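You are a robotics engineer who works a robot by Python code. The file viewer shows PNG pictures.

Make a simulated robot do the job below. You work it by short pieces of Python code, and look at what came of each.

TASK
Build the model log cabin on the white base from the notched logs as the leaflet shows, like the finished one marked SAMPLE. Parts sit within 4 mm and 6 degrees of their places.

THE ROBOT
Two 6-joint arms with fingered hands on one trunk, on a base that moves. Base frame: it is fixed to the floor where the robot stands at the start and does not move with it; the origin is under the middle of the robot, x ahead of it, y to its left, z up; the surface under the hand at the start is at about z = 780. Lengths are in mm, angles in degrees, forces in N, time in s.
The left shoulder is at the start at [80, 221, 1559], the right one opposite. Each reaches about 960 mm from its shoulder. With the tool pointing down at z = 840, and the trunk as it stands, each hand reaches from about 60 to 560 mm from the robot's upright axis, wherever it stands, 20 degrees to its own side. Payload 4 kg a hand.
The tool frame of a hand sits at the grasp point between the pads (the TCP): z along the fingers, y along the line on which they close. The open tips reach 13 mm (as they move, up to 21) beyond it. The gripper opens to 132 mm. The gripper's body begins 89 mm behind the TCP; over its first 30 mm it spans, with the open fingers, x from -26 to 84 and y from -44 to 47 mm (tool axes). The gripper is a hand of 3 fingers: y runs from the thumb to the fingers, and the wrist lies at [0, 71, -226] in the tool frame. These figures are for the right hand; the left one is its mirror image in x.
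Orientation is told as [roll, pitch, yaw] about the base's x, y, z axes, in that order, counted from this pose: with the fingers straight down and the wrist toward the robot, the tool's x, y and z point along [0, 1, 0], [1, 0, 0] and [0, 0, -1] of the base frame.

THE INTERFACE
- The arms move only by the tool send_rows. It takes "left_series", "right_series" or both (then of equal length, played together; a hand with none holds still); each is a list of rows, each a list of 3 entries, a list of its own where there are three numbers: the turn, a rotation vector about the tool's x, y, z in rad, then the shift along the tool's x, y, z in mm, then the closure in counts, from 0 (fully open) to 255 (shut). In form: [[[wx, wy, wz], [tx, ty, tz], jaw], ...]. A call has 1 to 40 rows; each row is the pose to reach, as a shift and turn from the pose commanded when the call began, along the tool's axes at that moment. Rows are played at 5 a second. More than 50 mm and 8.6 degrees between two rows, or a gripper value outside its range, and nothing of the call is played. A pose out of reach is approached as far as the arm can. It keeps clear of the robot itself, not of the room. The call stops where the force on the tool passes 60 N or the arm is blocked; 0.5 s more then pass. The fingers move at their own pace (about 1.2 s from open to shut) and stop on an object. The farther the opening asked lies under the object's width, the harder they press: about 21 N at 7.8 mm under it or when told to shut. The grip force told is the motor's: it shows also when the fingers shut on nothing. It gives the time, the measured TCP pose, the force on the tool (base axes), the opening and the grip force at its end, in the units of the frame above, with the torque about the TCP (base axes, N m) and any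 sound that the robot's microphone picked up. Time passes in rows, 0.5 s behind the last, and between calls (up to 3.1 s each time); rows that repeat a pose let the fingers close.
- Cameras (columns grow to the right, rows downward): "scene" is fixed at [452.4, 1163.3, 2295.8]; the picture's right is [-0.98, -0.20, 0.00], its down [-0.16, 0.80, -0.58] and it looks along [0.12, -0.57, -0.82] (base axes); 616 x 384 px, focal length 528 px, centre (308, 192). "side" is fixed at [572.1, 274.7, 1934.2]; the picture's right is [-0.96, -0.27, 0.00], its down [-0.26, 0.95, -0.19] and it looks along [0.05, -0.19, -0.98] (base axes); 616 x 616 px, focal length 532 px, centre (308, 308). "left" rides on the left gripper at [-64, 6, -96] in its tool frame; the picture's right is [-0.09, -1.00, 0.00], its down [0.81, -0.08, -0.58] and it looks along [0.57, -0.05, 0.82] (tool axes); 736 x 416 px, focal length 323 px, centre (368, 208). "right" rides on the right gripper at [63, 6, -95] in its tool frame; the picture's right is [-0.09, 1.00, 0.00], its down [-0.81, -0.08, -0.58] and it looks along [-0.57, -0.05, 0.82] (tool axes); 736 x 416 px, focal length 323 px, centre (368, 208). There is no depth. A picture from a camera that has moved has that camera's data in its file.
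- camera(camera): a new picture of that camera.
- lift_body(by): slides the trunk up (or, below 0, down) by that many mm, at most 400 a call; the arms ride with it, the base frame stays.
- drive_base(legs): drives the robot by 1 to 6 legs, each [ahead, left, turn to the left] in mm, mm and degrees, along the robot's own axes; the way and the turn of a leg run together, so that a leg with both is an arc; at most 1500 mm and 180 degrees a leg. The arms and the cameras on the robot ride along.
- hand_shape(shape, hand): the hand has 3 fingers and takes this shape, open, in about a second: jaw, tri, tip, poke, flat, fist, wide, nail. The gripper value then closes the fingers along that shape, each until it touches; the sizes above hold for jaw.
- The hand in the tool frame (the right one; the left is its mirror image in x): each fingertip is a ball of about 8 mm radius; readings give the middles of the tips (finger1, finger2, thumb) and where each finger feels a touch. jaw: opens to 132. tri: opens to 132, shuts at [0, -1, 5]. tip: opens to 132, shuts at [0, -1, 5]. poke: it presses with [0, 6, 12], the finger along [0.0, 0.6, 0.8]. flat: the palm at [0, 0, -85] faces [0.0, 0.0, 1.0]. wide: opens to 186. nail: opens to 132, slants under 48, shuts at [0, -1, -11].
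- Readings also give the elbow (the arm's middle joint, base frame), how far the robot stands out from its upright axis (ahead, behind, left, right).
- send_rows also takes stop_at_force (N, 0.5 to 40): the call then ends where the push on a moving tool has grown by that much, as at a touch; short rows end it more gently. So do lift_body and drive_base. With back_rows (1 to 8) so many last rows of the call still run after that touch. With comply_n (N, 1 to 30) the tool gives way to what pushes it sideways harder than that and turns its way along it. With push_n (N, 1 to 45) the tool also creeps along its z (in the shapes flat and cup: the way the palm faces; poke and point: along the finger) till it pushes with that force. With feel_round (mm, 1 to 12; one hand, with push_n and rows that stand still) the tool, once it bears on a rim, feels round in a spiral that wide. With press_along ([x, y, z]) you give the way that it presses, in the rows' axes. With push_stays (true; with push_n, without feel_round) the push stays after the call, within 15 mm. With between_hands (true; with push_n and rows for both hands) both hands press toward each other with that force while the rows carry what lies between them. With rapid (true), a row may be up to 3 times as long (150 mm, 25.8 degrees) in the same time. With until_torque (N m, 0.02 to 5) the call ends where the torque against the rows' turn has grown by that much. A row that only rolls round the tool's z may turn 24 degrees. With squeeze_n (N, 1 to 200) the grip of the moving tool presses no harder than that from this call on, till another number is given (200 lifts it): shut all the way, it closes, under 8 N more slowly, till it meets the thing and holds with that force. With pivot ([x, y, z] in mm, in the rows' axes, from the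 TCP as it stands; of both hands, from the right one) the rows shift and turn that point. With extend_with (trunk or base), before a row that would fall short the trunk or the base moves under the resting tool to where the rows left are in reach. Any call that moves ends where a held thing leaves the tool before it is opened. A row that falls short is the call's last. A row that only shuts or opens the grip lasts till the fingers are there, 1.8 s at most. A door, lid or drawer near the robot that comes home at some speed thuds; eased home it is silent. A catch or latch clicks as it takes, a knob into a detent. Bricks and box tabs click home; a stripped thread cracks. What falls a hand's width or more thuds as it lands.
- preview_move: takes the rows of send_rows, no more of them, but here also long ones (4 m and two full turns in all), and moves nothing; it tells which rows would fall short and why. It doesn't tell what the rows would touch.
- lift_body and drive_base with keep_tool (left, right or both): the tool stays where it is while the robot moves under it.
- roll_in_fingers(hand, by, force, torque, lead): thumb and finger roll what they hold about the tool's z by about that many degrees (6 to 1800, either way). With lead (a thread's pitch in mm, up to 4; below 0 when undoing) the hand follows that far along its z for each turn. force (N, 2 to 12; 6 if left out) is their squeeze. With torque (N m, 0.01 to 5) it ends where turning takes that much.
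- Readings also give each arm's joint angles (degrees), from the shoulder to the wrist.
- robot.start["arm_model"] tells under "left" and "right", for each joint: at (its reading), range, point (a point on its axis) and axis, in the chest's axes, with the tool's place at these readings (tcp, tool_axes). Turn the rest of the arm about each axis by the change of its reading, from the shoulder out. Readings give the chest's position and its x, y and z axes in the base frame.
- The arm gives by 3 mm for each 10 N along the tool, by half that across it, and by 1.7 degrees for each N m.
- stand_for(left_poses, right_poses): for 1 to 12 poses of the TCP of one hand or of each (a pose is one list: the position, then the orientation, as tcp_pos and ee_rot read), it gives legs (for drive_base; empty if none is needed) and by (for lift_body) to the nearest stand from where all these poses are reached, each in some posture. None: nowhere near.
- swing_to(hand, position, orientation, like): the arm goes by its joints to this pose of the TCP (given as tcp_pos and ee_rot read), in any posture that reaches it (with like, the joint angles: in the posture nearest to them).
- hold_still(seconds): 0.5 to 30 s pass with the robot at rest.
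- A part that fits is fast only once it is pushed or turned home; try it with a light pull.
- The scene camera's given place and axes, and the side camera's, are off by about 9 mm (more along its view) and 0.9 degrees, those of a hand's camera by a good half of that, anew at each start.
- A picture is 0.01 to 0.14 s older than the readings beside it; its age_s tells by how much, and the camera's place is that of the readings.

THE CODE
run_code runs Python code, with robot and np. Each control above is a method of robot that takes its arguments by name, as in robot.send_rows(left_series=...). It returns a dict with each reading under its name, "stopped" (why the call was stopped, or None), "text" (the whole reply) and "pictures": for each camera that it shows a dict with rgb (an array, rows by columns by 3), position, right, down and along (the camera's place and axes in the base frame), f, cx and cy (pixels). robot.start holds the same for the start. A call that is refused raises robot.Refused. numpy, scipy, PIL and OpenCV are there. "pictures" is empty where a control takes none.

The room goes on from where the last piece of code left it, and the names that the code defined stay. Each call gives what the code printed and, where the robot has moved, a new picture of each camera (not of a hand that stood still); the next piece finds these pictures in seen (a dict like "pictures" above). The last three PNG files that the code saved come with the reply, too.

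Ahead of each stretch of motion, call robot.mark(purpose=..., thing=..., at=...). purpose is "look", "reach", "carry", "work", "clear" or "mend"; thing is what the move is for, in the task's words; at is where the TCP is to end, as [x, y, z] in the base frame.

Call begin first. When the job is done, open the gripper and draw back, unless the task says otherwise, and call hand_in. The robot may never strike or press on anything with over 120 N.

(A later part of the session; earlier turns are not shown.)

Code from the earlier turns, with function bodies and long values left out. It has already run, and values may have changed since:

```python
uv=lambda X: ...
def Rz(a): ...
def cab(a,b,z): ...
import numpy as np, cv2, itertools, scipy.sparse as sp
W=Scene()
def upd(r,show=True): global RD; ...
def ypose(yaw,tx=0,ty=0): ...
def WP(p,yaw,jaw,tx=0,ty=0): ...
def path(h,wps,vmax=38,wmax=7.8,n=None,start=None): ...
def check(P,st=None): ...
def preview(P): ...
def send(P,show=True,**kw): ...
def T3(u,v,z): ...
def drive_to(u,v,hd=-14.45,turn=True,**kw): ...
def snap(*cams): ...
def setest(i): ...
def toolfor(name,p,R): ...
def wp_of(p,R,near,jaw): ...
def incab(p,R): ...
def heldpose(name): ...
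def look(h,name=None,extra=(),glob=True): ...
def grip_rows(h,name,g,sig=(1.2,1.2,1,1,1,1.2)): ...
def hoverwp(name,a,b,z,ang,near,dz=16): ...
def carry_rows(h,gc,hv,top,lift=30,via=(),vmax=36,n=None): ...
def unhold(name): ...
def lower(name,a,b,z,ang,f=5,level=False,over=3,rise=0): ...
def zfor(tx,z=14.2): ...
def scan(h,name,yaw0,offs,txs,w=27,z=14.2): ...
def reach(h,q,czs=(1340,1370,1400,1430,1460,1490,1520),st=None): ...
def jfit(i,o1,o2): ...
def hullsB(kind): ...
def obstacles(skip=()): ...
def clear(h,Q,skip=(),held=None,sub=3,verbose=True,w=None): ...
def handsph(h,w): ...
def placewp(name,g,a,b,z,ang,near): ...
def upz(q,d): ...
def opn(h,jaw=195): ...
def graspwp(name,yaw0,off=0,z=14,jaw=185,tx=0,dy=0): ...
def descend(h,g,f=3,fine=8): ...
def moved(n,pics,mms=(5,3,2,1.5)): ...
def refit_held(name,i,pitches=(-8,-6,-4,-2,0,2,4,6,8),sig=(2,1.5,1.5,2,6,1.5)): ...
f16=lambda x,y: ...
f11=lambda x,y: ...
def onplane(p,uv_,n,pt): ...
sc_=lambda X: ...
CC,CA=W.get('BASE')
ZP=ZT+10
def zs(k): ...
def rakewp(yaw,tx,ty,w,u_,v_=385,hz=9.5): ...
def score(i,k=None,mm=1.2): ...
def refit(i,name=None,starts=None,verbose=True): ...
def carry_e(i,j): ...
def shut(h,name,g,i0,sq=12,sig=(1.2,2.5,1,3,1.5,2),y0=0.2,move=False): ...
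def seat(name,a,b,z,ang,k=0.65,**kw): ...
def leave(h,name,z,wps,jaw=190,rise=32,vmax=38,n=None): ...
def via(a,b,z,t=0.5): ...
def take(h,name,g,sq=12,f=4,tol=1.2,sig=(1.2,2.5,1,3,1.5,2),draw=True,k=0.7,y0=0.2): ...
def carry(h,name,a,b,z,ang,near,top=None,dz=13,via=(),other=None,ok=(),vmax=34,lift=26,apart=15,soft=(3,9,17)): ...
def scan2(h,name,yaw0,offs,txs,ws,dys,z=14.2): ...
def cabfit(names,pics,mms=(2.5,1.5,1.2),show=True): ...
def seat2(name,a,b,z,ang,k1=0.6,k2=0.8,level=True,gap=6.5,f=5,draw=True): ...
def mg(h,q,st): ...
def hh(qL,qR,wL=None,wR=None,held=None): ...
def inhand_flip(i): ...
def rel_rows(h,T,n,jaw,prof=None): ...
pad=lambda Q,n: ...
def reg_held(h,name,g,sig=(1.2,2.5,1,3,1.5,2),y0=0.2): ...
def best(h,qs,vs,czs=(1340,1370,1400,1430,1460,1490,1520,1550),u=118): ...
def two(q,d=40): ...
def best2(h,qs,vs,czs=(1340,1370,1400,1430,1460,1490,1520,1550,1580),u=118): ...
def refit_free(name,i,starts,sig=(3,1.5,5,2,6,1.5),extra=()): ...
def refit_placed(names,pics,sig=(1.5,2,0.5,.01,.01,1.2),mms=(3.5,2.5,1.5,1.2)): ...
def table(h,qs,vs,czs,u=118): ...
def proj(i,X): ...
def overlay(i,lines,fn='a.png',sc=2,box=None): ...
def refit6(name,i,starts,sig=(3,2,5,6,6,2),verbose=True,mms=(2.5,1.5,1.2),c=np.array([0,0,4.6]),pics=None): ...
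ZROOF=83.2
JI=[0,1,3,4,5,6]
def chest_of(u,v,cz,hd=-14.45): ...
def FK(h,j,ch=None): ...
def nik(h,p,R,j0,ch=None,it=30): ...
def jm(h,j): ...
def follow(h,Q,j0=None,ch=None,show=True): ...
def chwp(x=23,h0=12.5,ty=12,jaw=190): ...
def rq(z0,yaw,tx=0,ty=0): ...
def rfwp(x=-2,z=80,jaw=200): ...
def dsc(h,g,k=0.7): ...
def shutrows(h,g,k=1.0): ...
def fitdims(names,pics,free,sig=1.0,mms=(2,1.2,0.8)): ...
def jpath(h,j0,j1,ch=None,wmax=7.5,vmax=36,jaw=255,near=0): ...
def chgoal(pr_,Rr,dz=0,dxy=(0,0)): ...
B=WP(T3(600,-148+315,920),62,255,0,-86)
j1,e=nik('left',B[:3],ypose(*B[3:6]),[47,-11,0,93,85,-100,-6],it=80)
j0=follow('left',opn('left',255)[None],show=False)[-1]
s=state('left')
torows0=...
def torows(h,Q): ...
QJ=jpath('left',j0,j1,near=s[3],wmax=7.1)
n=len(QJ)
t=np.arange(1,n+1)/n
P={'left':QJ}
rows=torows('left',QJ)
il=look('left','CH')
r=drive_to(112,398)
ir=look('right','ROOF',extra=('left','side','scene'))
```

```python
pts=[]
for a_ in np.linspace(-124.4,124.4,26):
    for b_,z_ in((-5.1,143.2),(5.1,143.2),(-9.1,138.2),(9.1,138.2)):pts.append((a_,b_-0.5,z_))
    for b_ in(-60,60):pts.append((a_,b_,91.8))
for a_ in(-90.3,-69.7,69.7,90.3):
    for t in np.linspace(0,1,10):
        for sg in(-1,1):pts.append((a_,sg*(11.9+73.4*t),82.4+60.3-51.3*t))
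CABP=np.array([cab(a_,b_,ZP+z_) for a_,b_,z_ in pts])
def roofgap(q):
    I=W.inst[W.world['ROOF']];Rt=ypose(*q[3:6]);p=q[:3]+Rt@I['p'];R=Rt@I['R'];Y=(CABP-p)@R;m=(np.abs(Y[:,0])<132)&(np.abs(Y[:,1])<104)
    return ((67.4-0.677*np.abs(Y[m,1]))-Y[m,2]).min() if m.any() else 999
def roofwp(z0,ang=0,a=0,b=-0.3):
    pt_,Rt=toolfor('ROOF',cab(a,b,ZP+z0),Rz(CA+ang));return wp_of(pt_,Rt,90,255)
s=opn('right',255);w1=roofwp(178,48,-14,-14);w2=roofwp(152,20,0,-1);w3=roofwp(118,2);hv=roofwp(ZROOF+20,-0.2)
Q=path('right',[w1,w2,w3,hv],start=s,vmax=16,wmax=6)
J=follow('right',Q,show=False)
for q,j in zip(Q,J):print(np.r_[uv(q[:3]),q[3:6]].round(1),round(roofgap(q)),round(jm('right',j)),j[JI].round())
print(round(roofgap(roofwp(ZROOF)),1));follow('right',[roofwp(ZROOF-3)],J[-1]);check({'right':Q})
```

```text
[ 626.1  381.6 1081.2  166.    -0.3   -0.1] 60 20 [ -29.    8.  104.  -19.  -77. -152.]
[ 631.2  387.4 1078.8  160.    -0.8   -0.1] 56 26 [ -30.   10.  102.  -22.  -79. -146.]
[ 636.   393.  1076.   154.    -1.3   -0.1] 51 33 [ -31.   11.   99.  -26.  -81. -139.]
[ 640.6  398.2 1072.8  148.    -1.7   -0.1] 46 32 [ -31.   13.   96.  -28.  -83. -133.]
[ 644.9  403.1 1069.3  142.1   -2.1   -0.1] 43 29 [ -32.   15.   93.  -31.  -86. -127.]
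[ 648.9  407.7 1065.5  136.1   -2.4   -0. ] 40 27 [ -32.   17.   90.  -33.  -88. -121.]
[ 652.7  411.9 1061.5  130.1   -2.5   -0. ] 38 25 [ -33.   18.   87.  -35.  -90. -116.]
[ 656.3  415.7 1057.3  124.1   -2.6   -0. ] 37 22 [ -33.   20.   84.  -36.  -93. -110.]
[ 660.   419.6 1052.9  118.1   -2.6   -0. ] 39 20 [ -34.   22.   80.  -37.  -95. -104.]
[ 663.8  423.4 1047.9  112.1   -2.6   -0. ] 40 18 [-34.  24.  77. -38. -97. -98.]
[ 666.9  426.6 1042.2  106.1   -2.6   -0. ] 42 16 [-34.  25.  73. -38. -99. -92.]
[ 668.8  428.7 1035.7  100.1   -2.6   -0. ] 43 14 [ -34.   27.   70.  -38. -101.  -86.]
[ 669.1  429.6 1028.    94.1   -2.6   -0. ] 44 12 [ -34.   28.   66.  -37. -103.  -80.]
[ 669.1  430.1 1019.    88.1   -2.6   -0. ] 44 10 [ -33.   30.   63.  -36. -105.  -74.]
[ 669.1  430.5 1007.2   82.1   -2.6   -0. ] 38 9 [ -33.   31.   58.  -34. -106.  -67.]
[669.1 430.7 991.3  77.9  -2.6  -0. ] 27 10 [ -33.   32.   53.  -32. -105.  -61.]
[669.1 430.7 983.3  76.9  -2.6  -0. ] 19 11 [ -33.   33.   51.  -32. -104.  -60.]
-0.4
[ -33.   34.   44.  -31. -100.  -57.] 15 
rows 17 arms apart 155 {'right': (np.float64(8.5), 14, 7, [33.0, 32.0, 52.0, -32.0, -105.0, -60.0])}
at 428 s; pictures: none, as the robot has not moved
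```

```python
r=send({'right':Q})
ir=look('right','ROOF',extra=('left','side','scene'));print(round(score(ir[0],W.world['ROOF'])));W.draw(ir[0],None,2,'a.png')
W.fit(ir[1:2],mms=(2.5,1.5,1.2),cams=False,dims=False,free=[]);print(W.pics[ir[1]]['e'].round(2));W.draw(ir[1],(400,130,736,416),4,'b.png');W.draw(ir[2],(110,270,340,470),5,'c.png')
```

```text
t 432.0 stopped: None chest [208.4, 353.1, 1578.3] base [209.8, 351.7, -13.3]
  left [746.4, 547.8, 1110.8] [-85.8, 0.0, 63.0] F [-0.3, 0.3, 0.1] w 18.7 gf 8.2 j [47.6, -12.5, 0.0, 95.9, 85.5, -100.8, -4.8]
  right [756.3, 253.4, 983.2] [0.2, -2.3, 76.7] F [-0.3, -0.4, -1.4] w 8.8 gf 13.1 j [-33.3, 32.4, 0.0, 52.2, -31.9, -104.9, -59.7]
  * ['left_touch: [[-10.4, 9.2, 5.1], [11.1, 9.5, 3.8], [-0.2, -10.6, 3.9]]', 'right_touch: [[12.1, 4.6, 4.4], [-11.1, 4.9, 4.7], [0.6, -6.9, 4.1]]', "right joints allow a turn about the tool's z of: [230.0, -110.0]"]
pic [220, 221, 222, 223] e [0. 0. 0. 0. 0. 0.]
ROOF in hand [-1.8  -4.32 80.75] cabin [ -0.42   2.1  103.64  -0.43   0.27  -0.23]
152
[ 1.66 -1.65 -0.28 -0.05 -0.02  0.04]
at 432 s; pictures: scene, right, side, a.png, b.png, c.png
```

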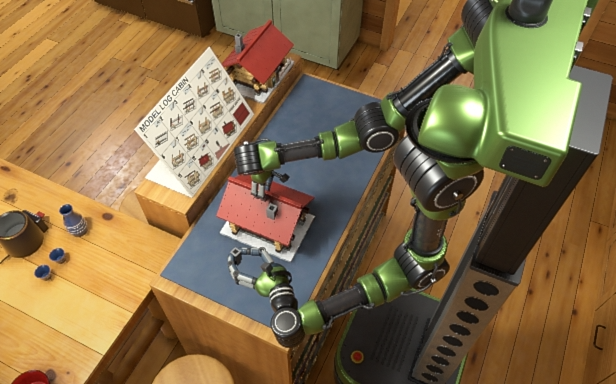

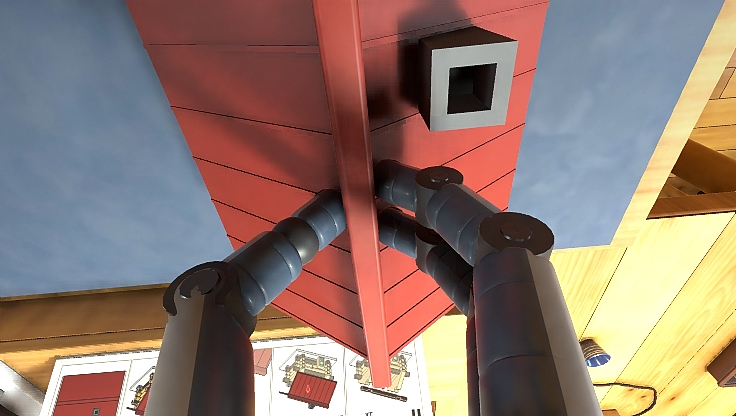

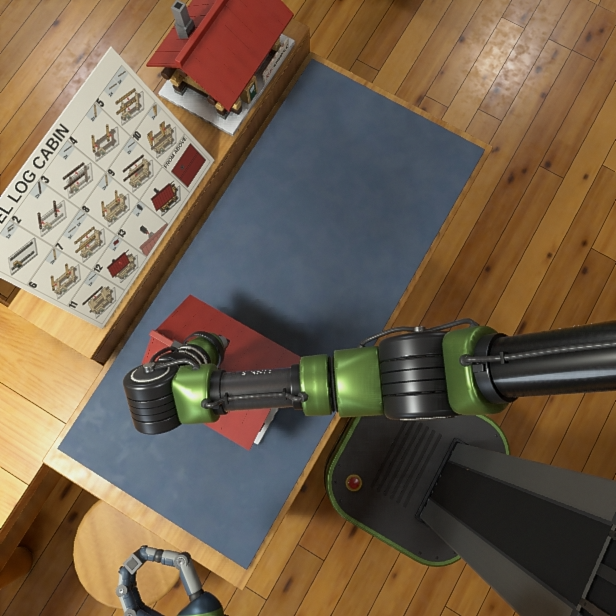

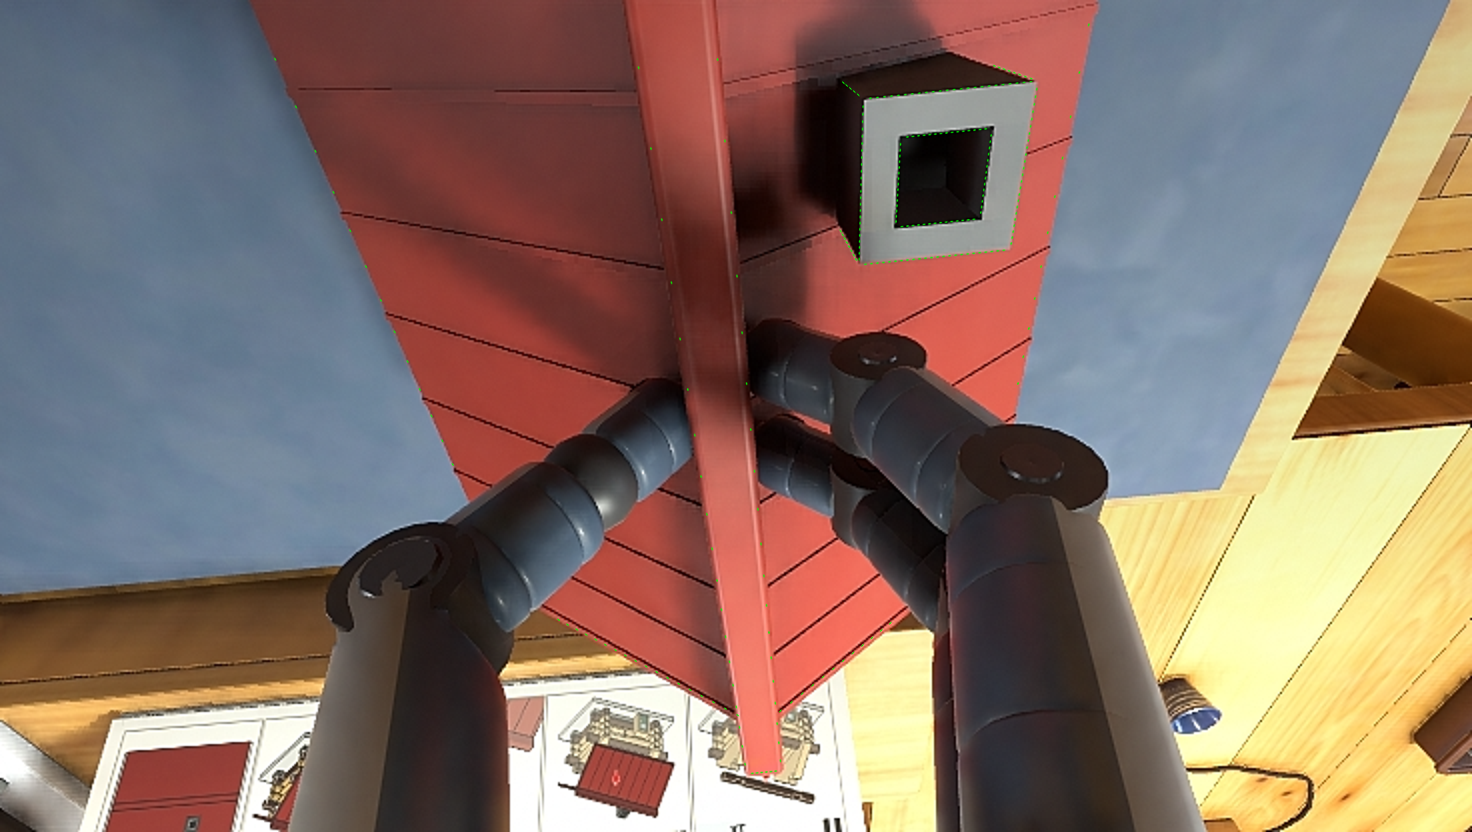

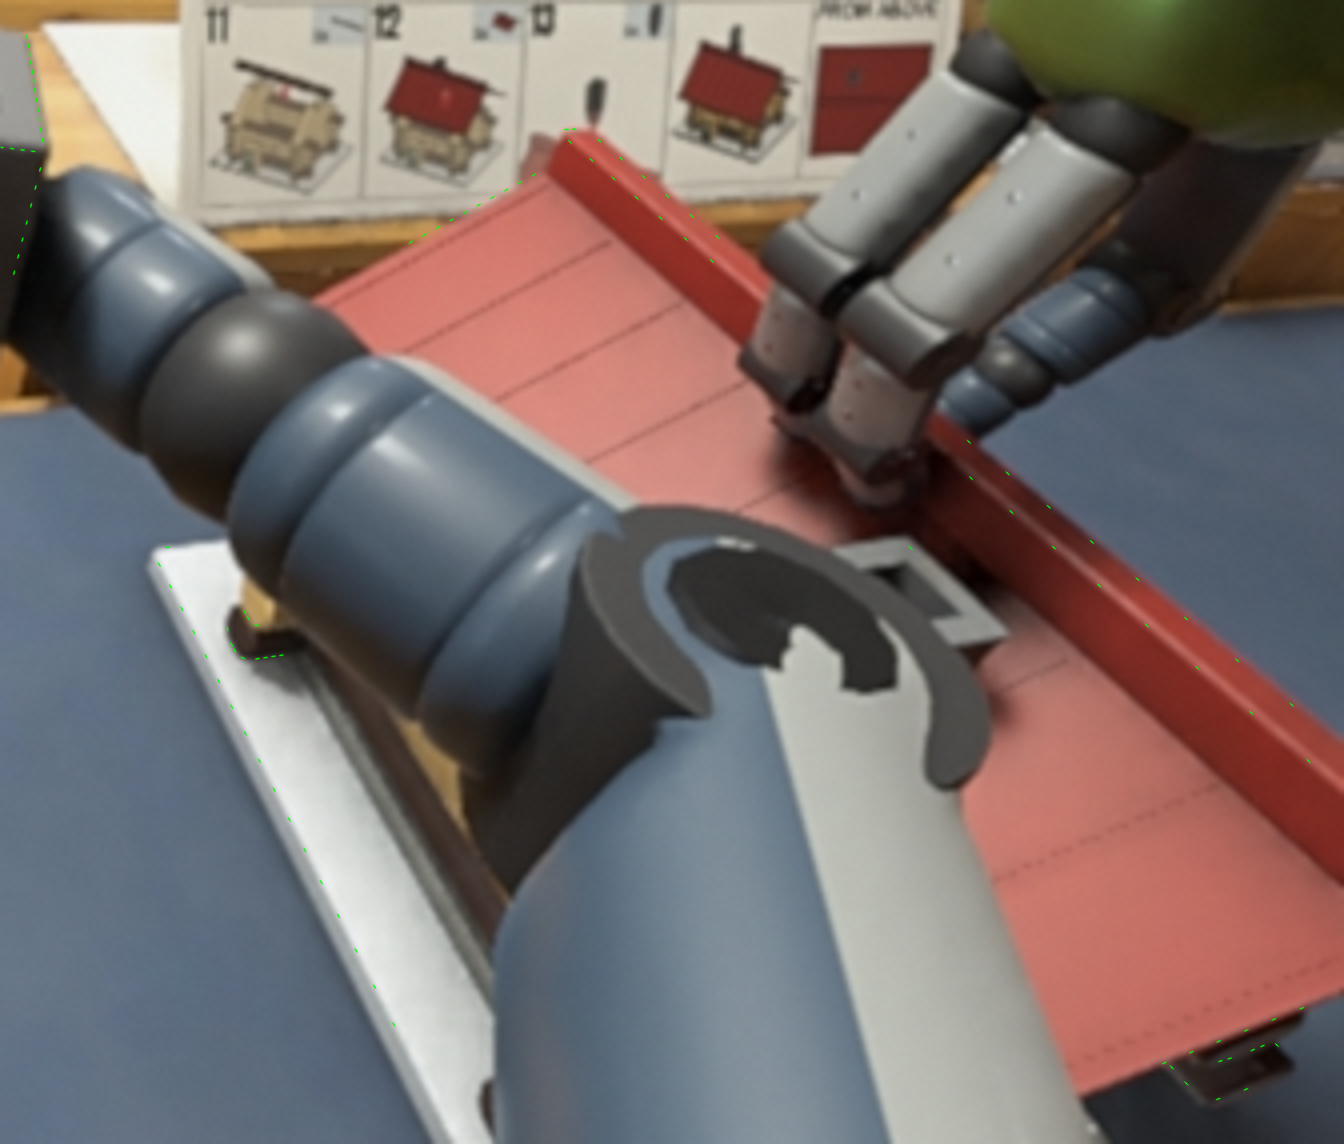

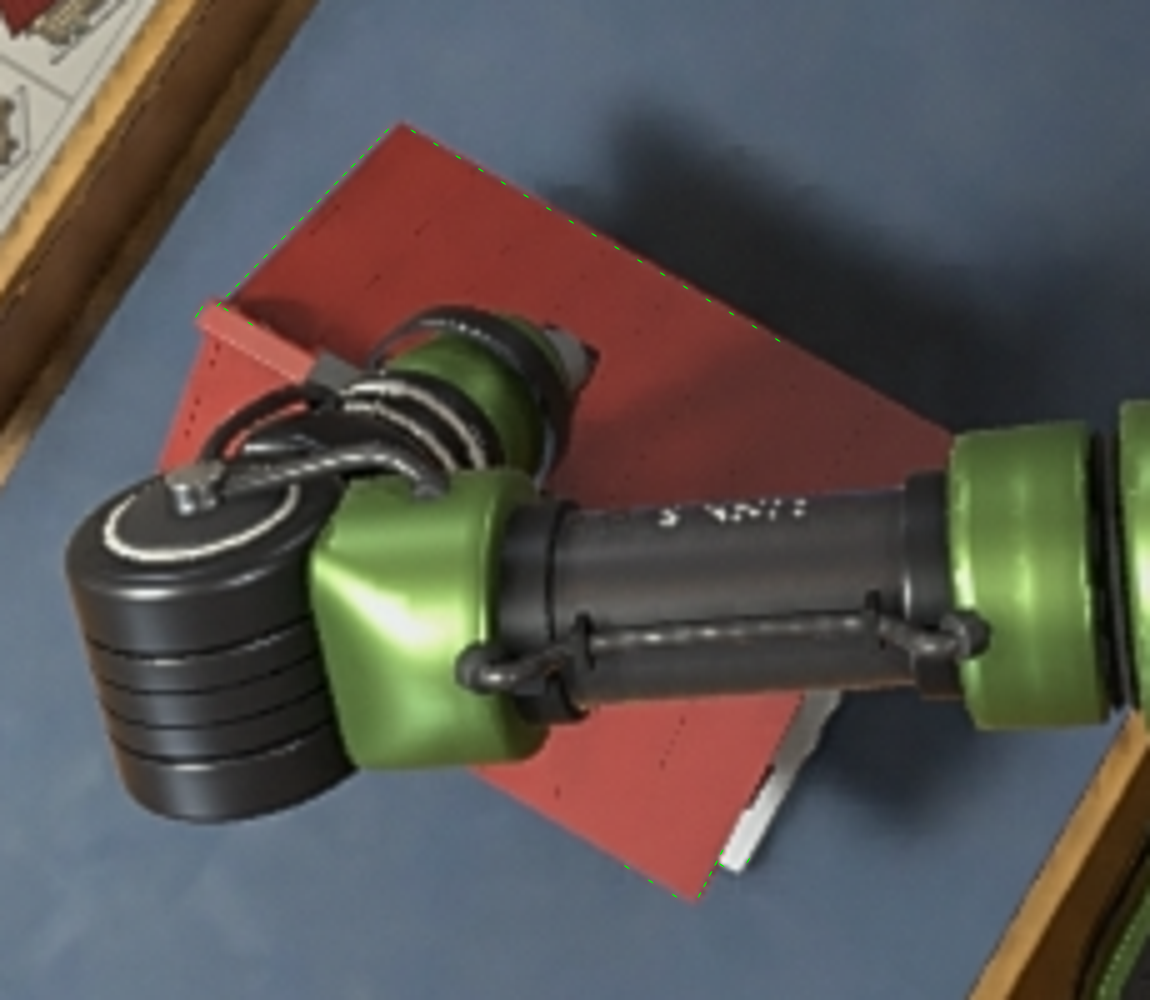

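```python
def roofworld(pics,sig=(3,3,1.0,0.4,0.4,0.6),mms=(4,2.5,1.8),apply=False,start=None):
    kh=W.world['ROOF'];p,R=start or heldpose('ROOF');W.add('ROOF','R',p.copy(),R.copy(),mode='free',sig=sig);k=W.world['ROOF'];old=[W.pics[i]['world']['ROOF'] for i in pics]
    for i in pics:W.pics[i]['world']['ROOF']=k
    W.fit(pics,mms=mms,cams=False,dims=False,free=[k]);p2,R2=W.pose(k,W.pics[pics[0]]);print(pics,incab(p2,R2),[round(score(i,k)) for i in pics],[W.pics[i]['e'][:3].round(1) for i in pics if W.pics[i]['cam'] in('left','right')])
    W.world['ROOF']=kh;return p2,R2
for pics in([222],[223],[222,223],[221],[221,222,223]):
    W.pics[221]['e'][:]=0;pr2,Rr2=roofworld(pics)
W.draw(221,(400,130,736,416),4,'a.png');W.draw(222,(110,270,340,470),5,'b.png');W.draw(223,(200,160,330,275),8,'c.png')
```

```text
[222] [ -1.94   1.36 103.23  -0.41   0.53  -0.25] [41] []
[223] [ -0.85   2.28 103.67  -0.29   0.34  -0.2 ] [87] []
[222, 223] [ -1.56   1.56 102.9   -0.5    0.66  -0.27] [40, 85] []
[221] [ -1.06   0.53 103.98  -0.13   0.32  -0.12] [46] [array([ 0.7, -0.7,  1.3])]
[221, 222, 223] [ -1.72   1.72 104.12  -0.53   0.57  -0.09] [40, 38, 83] [array([ 0.8, -0.9,  0.8])]
at 432 s; pictures: a.png, b.png, c.png
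```

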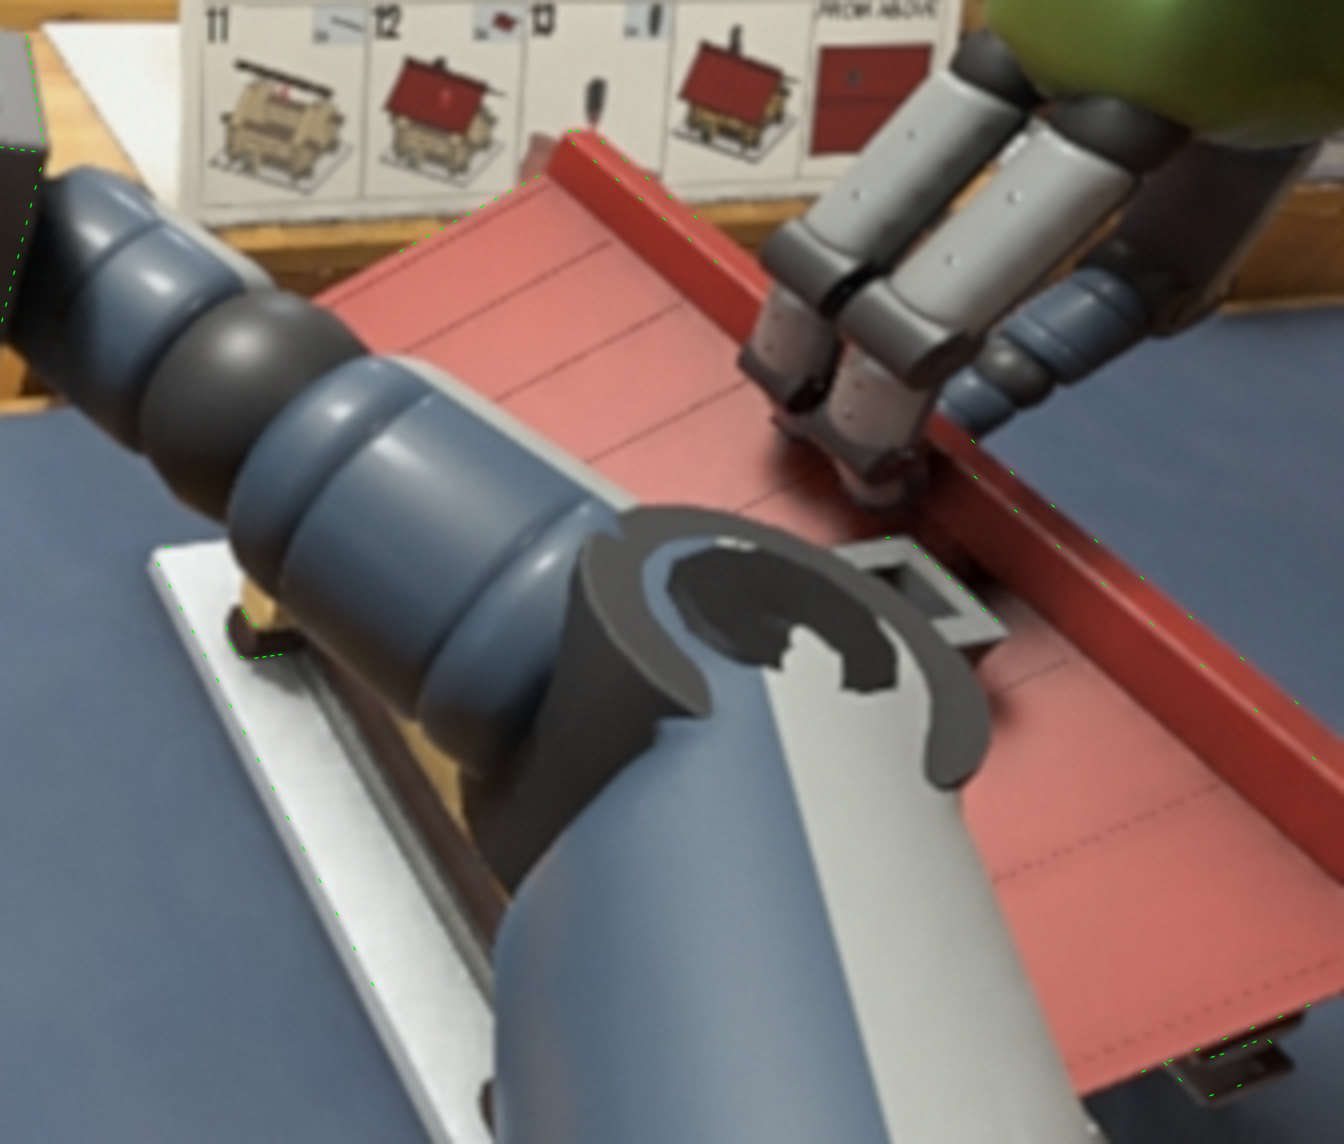

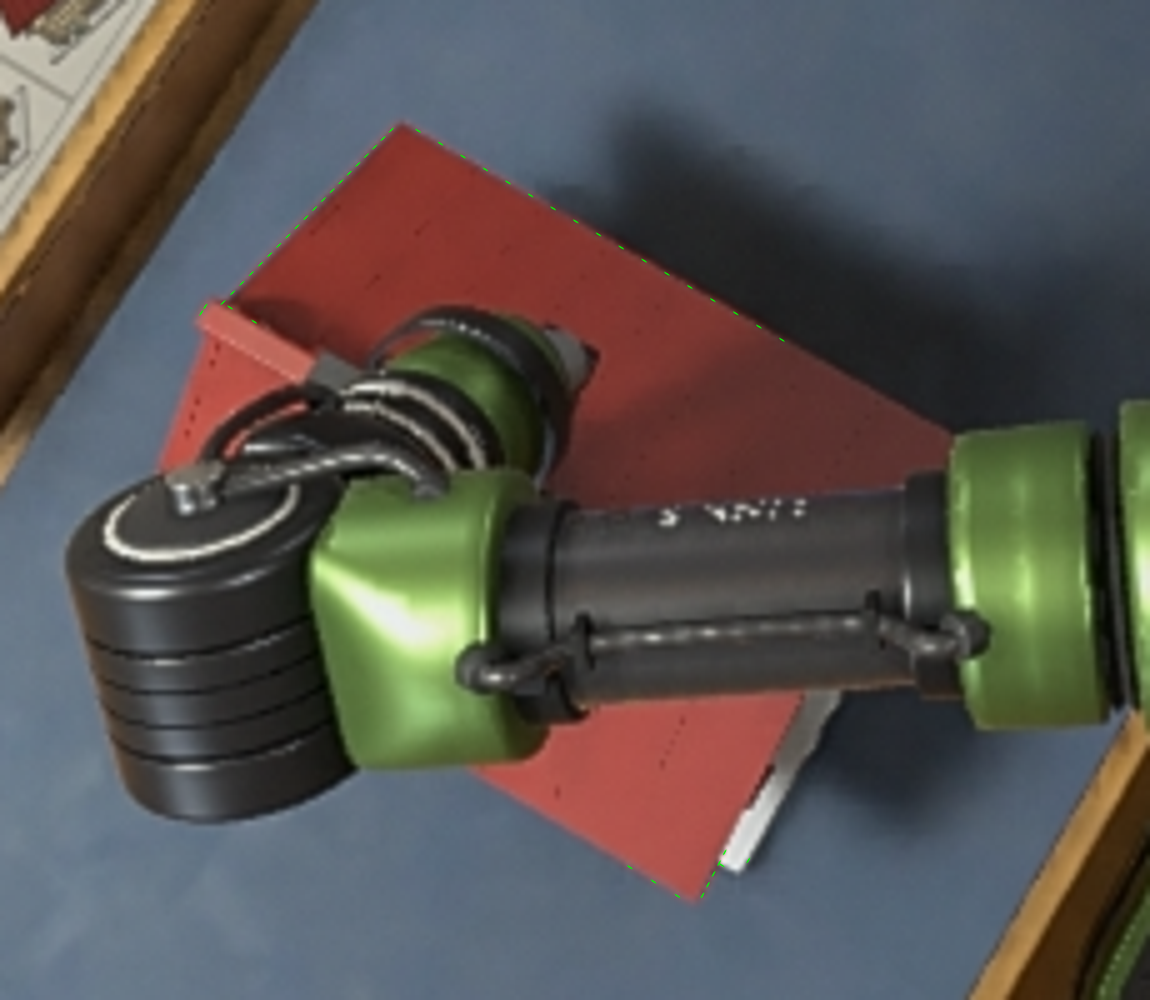

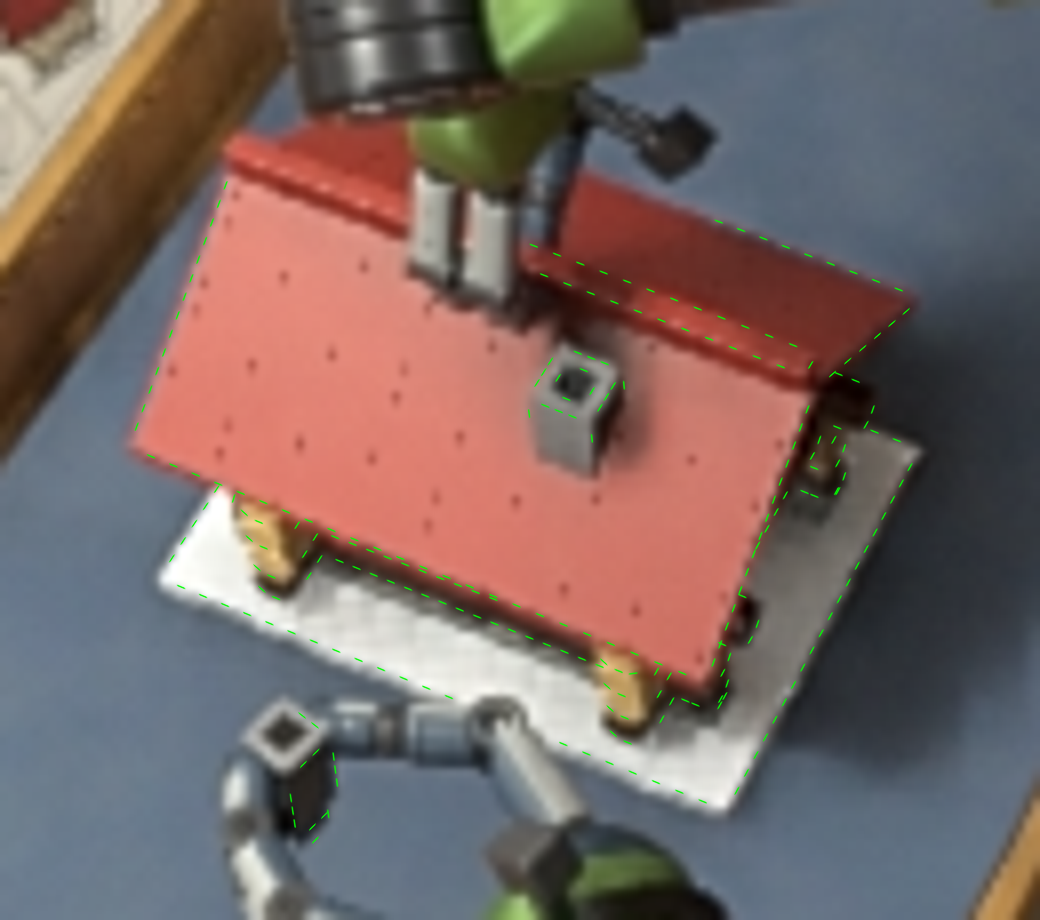

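```python
def roofmove(da,db,dz,n,dyaw=0,dty=0):
    s=opn('right',255);g=s.copy();g[:3]+=Rz(CA)@[da,db,dz];g[3]+=dyaw;g[5]+=dty;Q=np.array([s+(g-s)*(i+1)/n for i in range(n)])
    for i in range(n):Q[i,[0,1,3,4,5]]=(s+(g-s)*min(1,(i+1)/2))[[0,1,3,4,5]]
    return Q
Q=roofmove(1.1,-1.8,-15,4,0.2,-0.2)
r=send({'right':Q},stop_at_force=4)
ir=look('right','ROOF',extra=('left','side','scene'))
for pics in(ir[2:],ir[1:2],ir[1:]):
    W.pics[ir[1]]['e'][:]=0;pr2,Rr2=roofworld(pics)
```

```text
t 433.2 stopped: None chest [208.7, 353.2, 1578.3] base [209.8, 351.7, -13.3]
  left [746.7, 547.8, 1110.6] [-85.8, 0.0, 63.0] F [0.7, 0.9, -0.1] w 18.7 gf 8.3 j [47.6, -12.5, 0.0, 95.9, 85.5, -100.8, -4.8]
  right [758.1, 248.5, 966.6] [-0.1, -2.5, 77.2] F [0.1, -0.5, -1.2] w 8.8 gf 13.3 j [-33.0, 33.0, 0.0, 48.5, -31.8, -101.6, -58.5]
  * ['left_touch: [[-10.9, 9.4, 4.9], [11.8, 9.9, 4.3], [-0.5, -10.7, 3.7]]', 'right_touch: [[12.4, 4.2, 5.2], [-10.6, 5.1, 4.8], [-0.5, -7.5, 3.9]]', "right joints allow a turn about the tool's z of: [230.0, -110.0]"]
pic [224, 225, 226, 227] e [0. 0. 0. 0. 0. 0.]
ROOF in hand [-1.79 -4.48 80.66] cabin [ 2.49 -1.51 87.3   0.05 -0.06 -0.17]
[226, 227] [ 1.5  -1.07 86.76 -0.07  0.37 -0.18] [39, 85] []
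[225] [ 2.18 -1.75 87.67 -0.02 -0.12 -0.42] [34] [array([ 1.1, -1.2,  0.7])]
[225, 226, 227] [ 1.37 -0.91 88.16 -0.17  0.08 -0.25] [33, 35, 85] [array([ 0.7, -1. ,  1. ])]
at 433 s; pictures: scene, right, side
```

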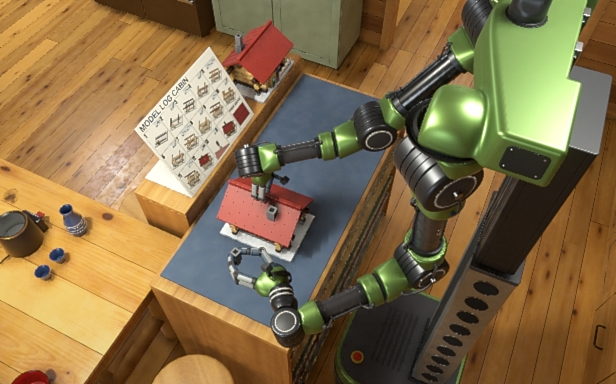

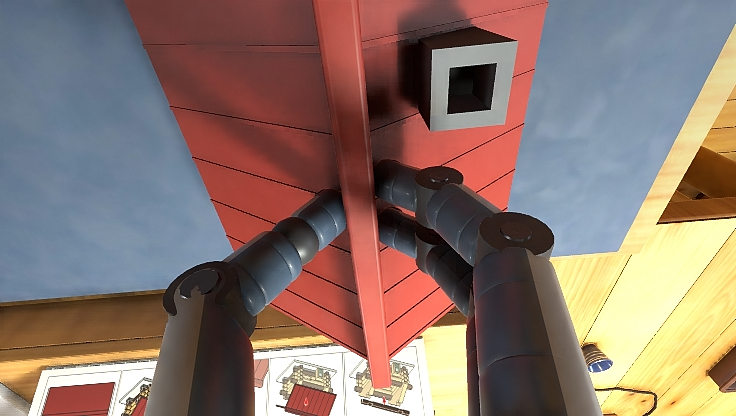

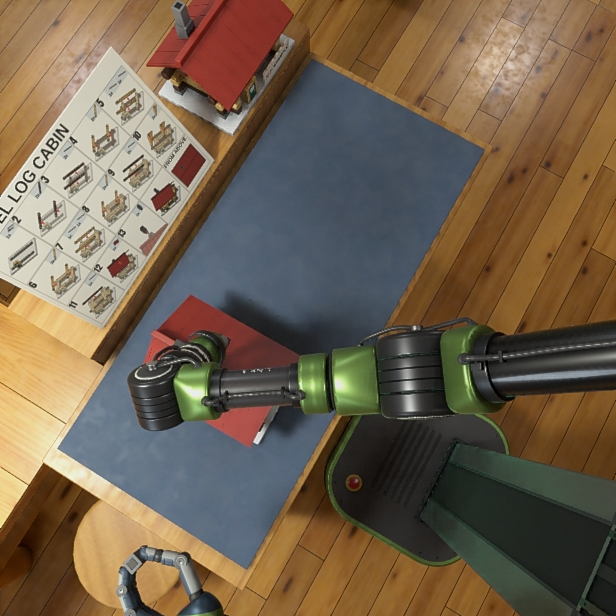

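```python
Q=roofmove(-1.4,0.7,-7,7,-0.15,0)
r=send({'right':Q},stop_at_force=4);print(r['right_ft_torque'])
ir=look('right','ROOF',extra=('left','side','scene'))
for pics in(ir[2:],ir[1:2],ir[1:]):
    W.pics[ir[1]]['e'][:]=0;pr2,Rr2=roofworld(pics)
W.draw(ir[1],(400,130,736,416),4,'a.png')
```

```text
t 434.9 stopped: None chest [208.1, 353.1, 1578.4] base [209.8, 351.7, -13.3]
  left [746.3, 547.7, 1110.8] [-85.8, 0.0, 63.0] F [0.4, -0.6, 0.5] w 18.7 gf 7.9 j [47.6, -12.5, 0.0, 95.9, 85.5, -100.8, -4.8]
  right [755.3, 249.9, 961.1] [-0.2, -2.5, 77.2] F [0.3, -1.0, 1.2] w 8.8 gf 12.6 j [-33.1, 33.2, 0.0, 47.0, -31.7, -100.6, -57.7]
  * ['left_touch: [[-11.0, 9.4, 4.2], [11.9, 9.4, 3.8], [-0.2, -11.1, 3.7]]', 'right_touch: [[12.3, 5.0, 4.9], [-11.1, 4.6, 4.9], [0.2, -6.9, 4.4]]', "right joints allow a turn about the tool's z of: [230.0, -110.0]"]
[-0.01, 0.02, 0.01]
pic [228, 229, 230, 231] e [0. 0. 0. 0. 0. 0.]
ROOF in hand [-1.31 -4.76 80.41] cabin [ 0.29 -0.73 81.9  -0.05  0.17 -0.32]
[230, 231] [-0.37 -0.87 81.37 -0.2   0.53 -0.42] [39, 84] []
[229] [-0.01 -1.48 82.47 -0.04  0.11 -0.54] [34] [array([ 0.7, -0.8,  1.2])]
[229, 230, 231] [-0.45 -0.74 82.48 -0.28  0.33 -0.51] [34, 37, 84] [array([ 0.7, -1. ,  0.8])]
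at 435 s; pictures: scene, right, side, a.png
```

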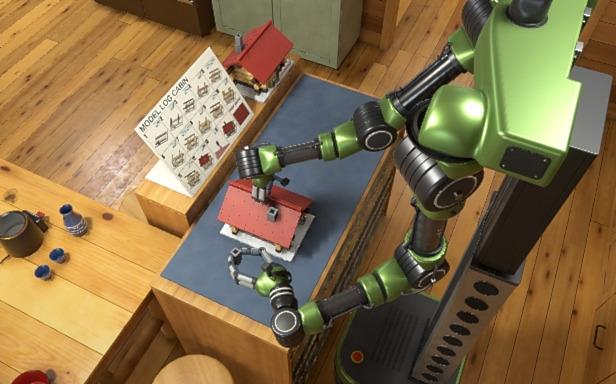

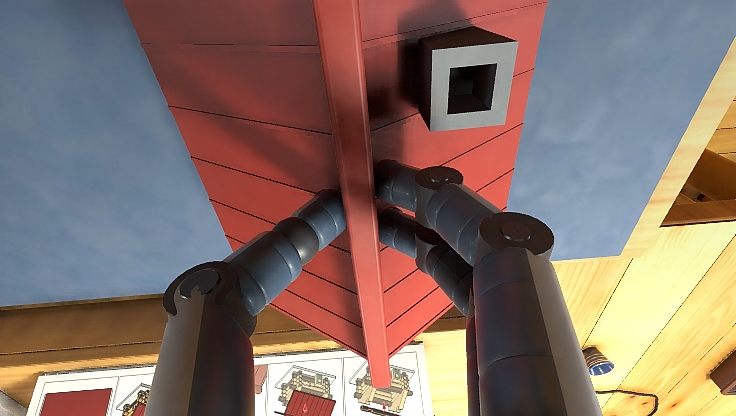

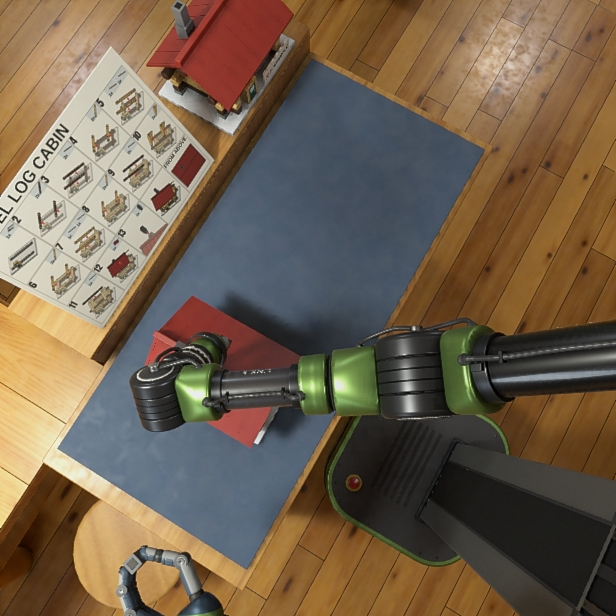

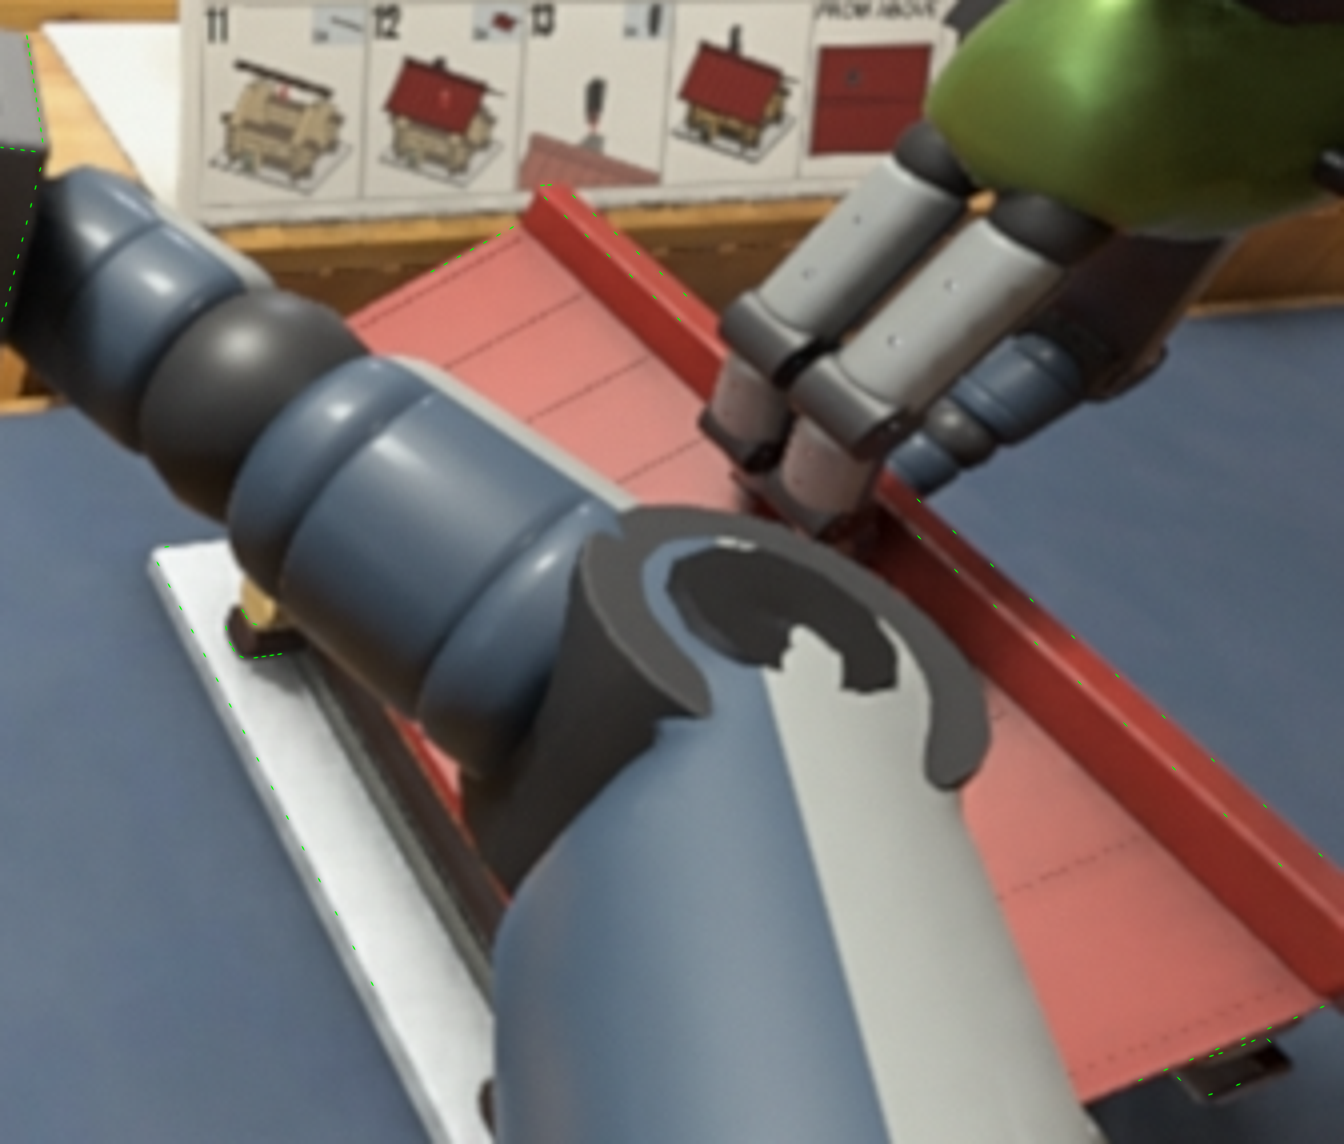

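```python
W.add('ROOF','R',cab(-0.2,-0.9,ZP+82.1),Rz(CA-0.15),mode='free',sig=(1.2,1,0.8,0.5,0.3,0.4))
prf,Rrf=W.pose(W.world['ROOF'],W.pics[-1])
C=chgoal(prf,Rrf);hc=upz(C,27);s=opn('left',255);print(C.round(1),s.round(1))
m=s+(hc-s)*0.85;m[2]=hc[2]+22
PR=WP(T3(600,295,1022),150,60)
o=opn('right',195);u1=upz(o,24);u1[3]+=3;u2=WP(T3(655,385,1012),105,160)
QR=np.vstack([o[None],path('right',[u1,u2,PR],start=o,vmax=30)])
QL=path('left',[m,hc],start=s,vmax=30);print(len(QR),len(QL))
d=len(QR)-len(QL)+1;QL2=np.vstack([np.tile(s,(d,1)),QL]);n=len(QL2);P={'left':QL2,'right':pad(QR,n)}
JL=follow('left',QL2,show=False);JR=follow('right',QR,show=False);print([round(jm('left',j)) for j in JL],[round(jm('right',j)) for j in JR],JL[-1].round())
follow('left',[C],JL[-1])
check(P);clear('left',QL2,held='CH',w=18);clear('right',QR);print([round(hh(a,b,18)) for a,b in zip(P['left'],P['right'])]);print(preview(P)['text'][:200])
```

```text
[717.7 299.5 982.5  77.4   1.9 -85.2 255. ] [ 746.3  547.7 1110.8   63.     0.   -85.8  255. ]
12 11
[15, 15, 18, 24, 31, 39, 44, 44, 44, 45, 43, 29, 21] [15, 13, 12, 14, 16, 20, 24, 28, 33, 37, 36, 31] [-23. -16.   0.  81. 143. -28. -52.]
[-23. -14.  73. 147. -32. -58.] 17 
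rows 13 arms apart 63 {'left': (np.float64(14.7), 0, 14, [-23.0, -17.0, 82.0, -142.0, -28.0, 52.0]), 'right': (np.float64(11.3), 2, 9, [21.0, -2.0, 106.0, -24.0, -73.0, -141.0])}
clear [('*ROOF', 9.0, 12.0), ('ROOF', 28.9, 12.0)]
clear [('ROOF', 6.7, 0.0), ('DL3', 13.6, 0.0)]
[151, 155, 154, 145, 138, 134, 133, 120, 107, 101, 101, 93, 83]
every row is in reach
left fingertips at the last pose, as now bent (base frame): [[726.0, 311.0, 1020.0], [723.0, 312.0, 996.0], [717.0, 280.0, 1009.0]]
right fingertips at the last pose, as now bent (base frame): [[639.0, 132.0, 1016.0], [651.0, 152.0, 1016.0], [665.0, 130.0, 1017.0]]
every row is in reach
left fingertips at the last pose, as now bent (base frame): [[726.0, 311.0, 1020.0], [723.0, 312.0, 996.0], [717.0, 280.0, 1009.0]]
right fingertips at the last pose, as now bent
at 435 s; pictures: scene, side
```

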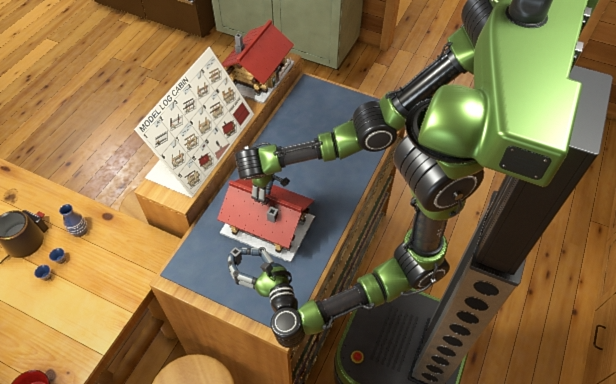

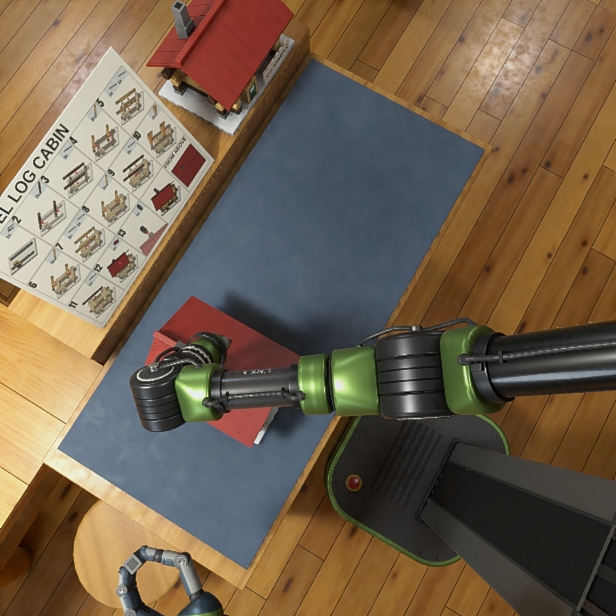

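```python
robot.mark(purpose='carry',thing='chimney',at=[float(x) for x in C[:3]])
r=send(P)
ids=snap('left','right','side','scene');kr=W.world['ROOF'];kc=W.world['CH']
W.fit(ids[1:],mms=(3,2,1.5,1.2),cams=False,dims=False,free=[kr]);print(incab(*W.pose(kr,W.pics[ids[1]])),W.pics[ids[1]]['e'].round(2))
W.fit(ids[:1],mms=(3,2,1.5,1.2),cams=False,dims=False,free=[kc]);setest(ids[0]);print(ids,W.pics[ids[0]]['e'].round(2),W.inst[kc]['p'].round(2))
W.draw(ids[0],(260,100,480,380),5,'a.png');W.draw(ids[1],None,2,'b.png')
```

```text
t 439.5 stopped: None chest [206.8, 352.1, 1578.5] base [209.8, 351.7, -13.3]
  left [716.7, 296.7, 1008.9] [-85.1, 1.9, 77.2] F [-0.3, 0.3, 0.0] w 18.6 gf 7.9 j [-23.5, -16.5, 0.0, 80.7, 144.1, -27.8, -53.5]
  right [653.7, 136.2, 1019.5] [0.2, 0.0, 149.9] F [-0.8, -0.6, -0.2] w 102.3 gf 0.0 j [-22.0, -2.4, 0.0, 105.9, -25.2, -71.9, -140.3]
  * ['left_touch: [[-10.8, 9.1, 5.9], [11.8, 10.6, 4.2], [0.6, -11.2, 4.2]]', "left joints allow a turn about the tool's z of: [20.0, -20.0]", "right joints allow a turn about the tool's z of: [70.0, -20.0]"]
[-0.2  -1.31 82.28 -0.04  0.2  -0.21] [-0.44 -0.58  0.32 -0.01 -0.04  0.01]
[232, 233, 234, 235] [-0.27 -0.46  0.62  0.01  0.02  0.04] [21.97  0.38 16.44]
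at 440 s; pictures: scene, right, left, side, a.png, b.png
```

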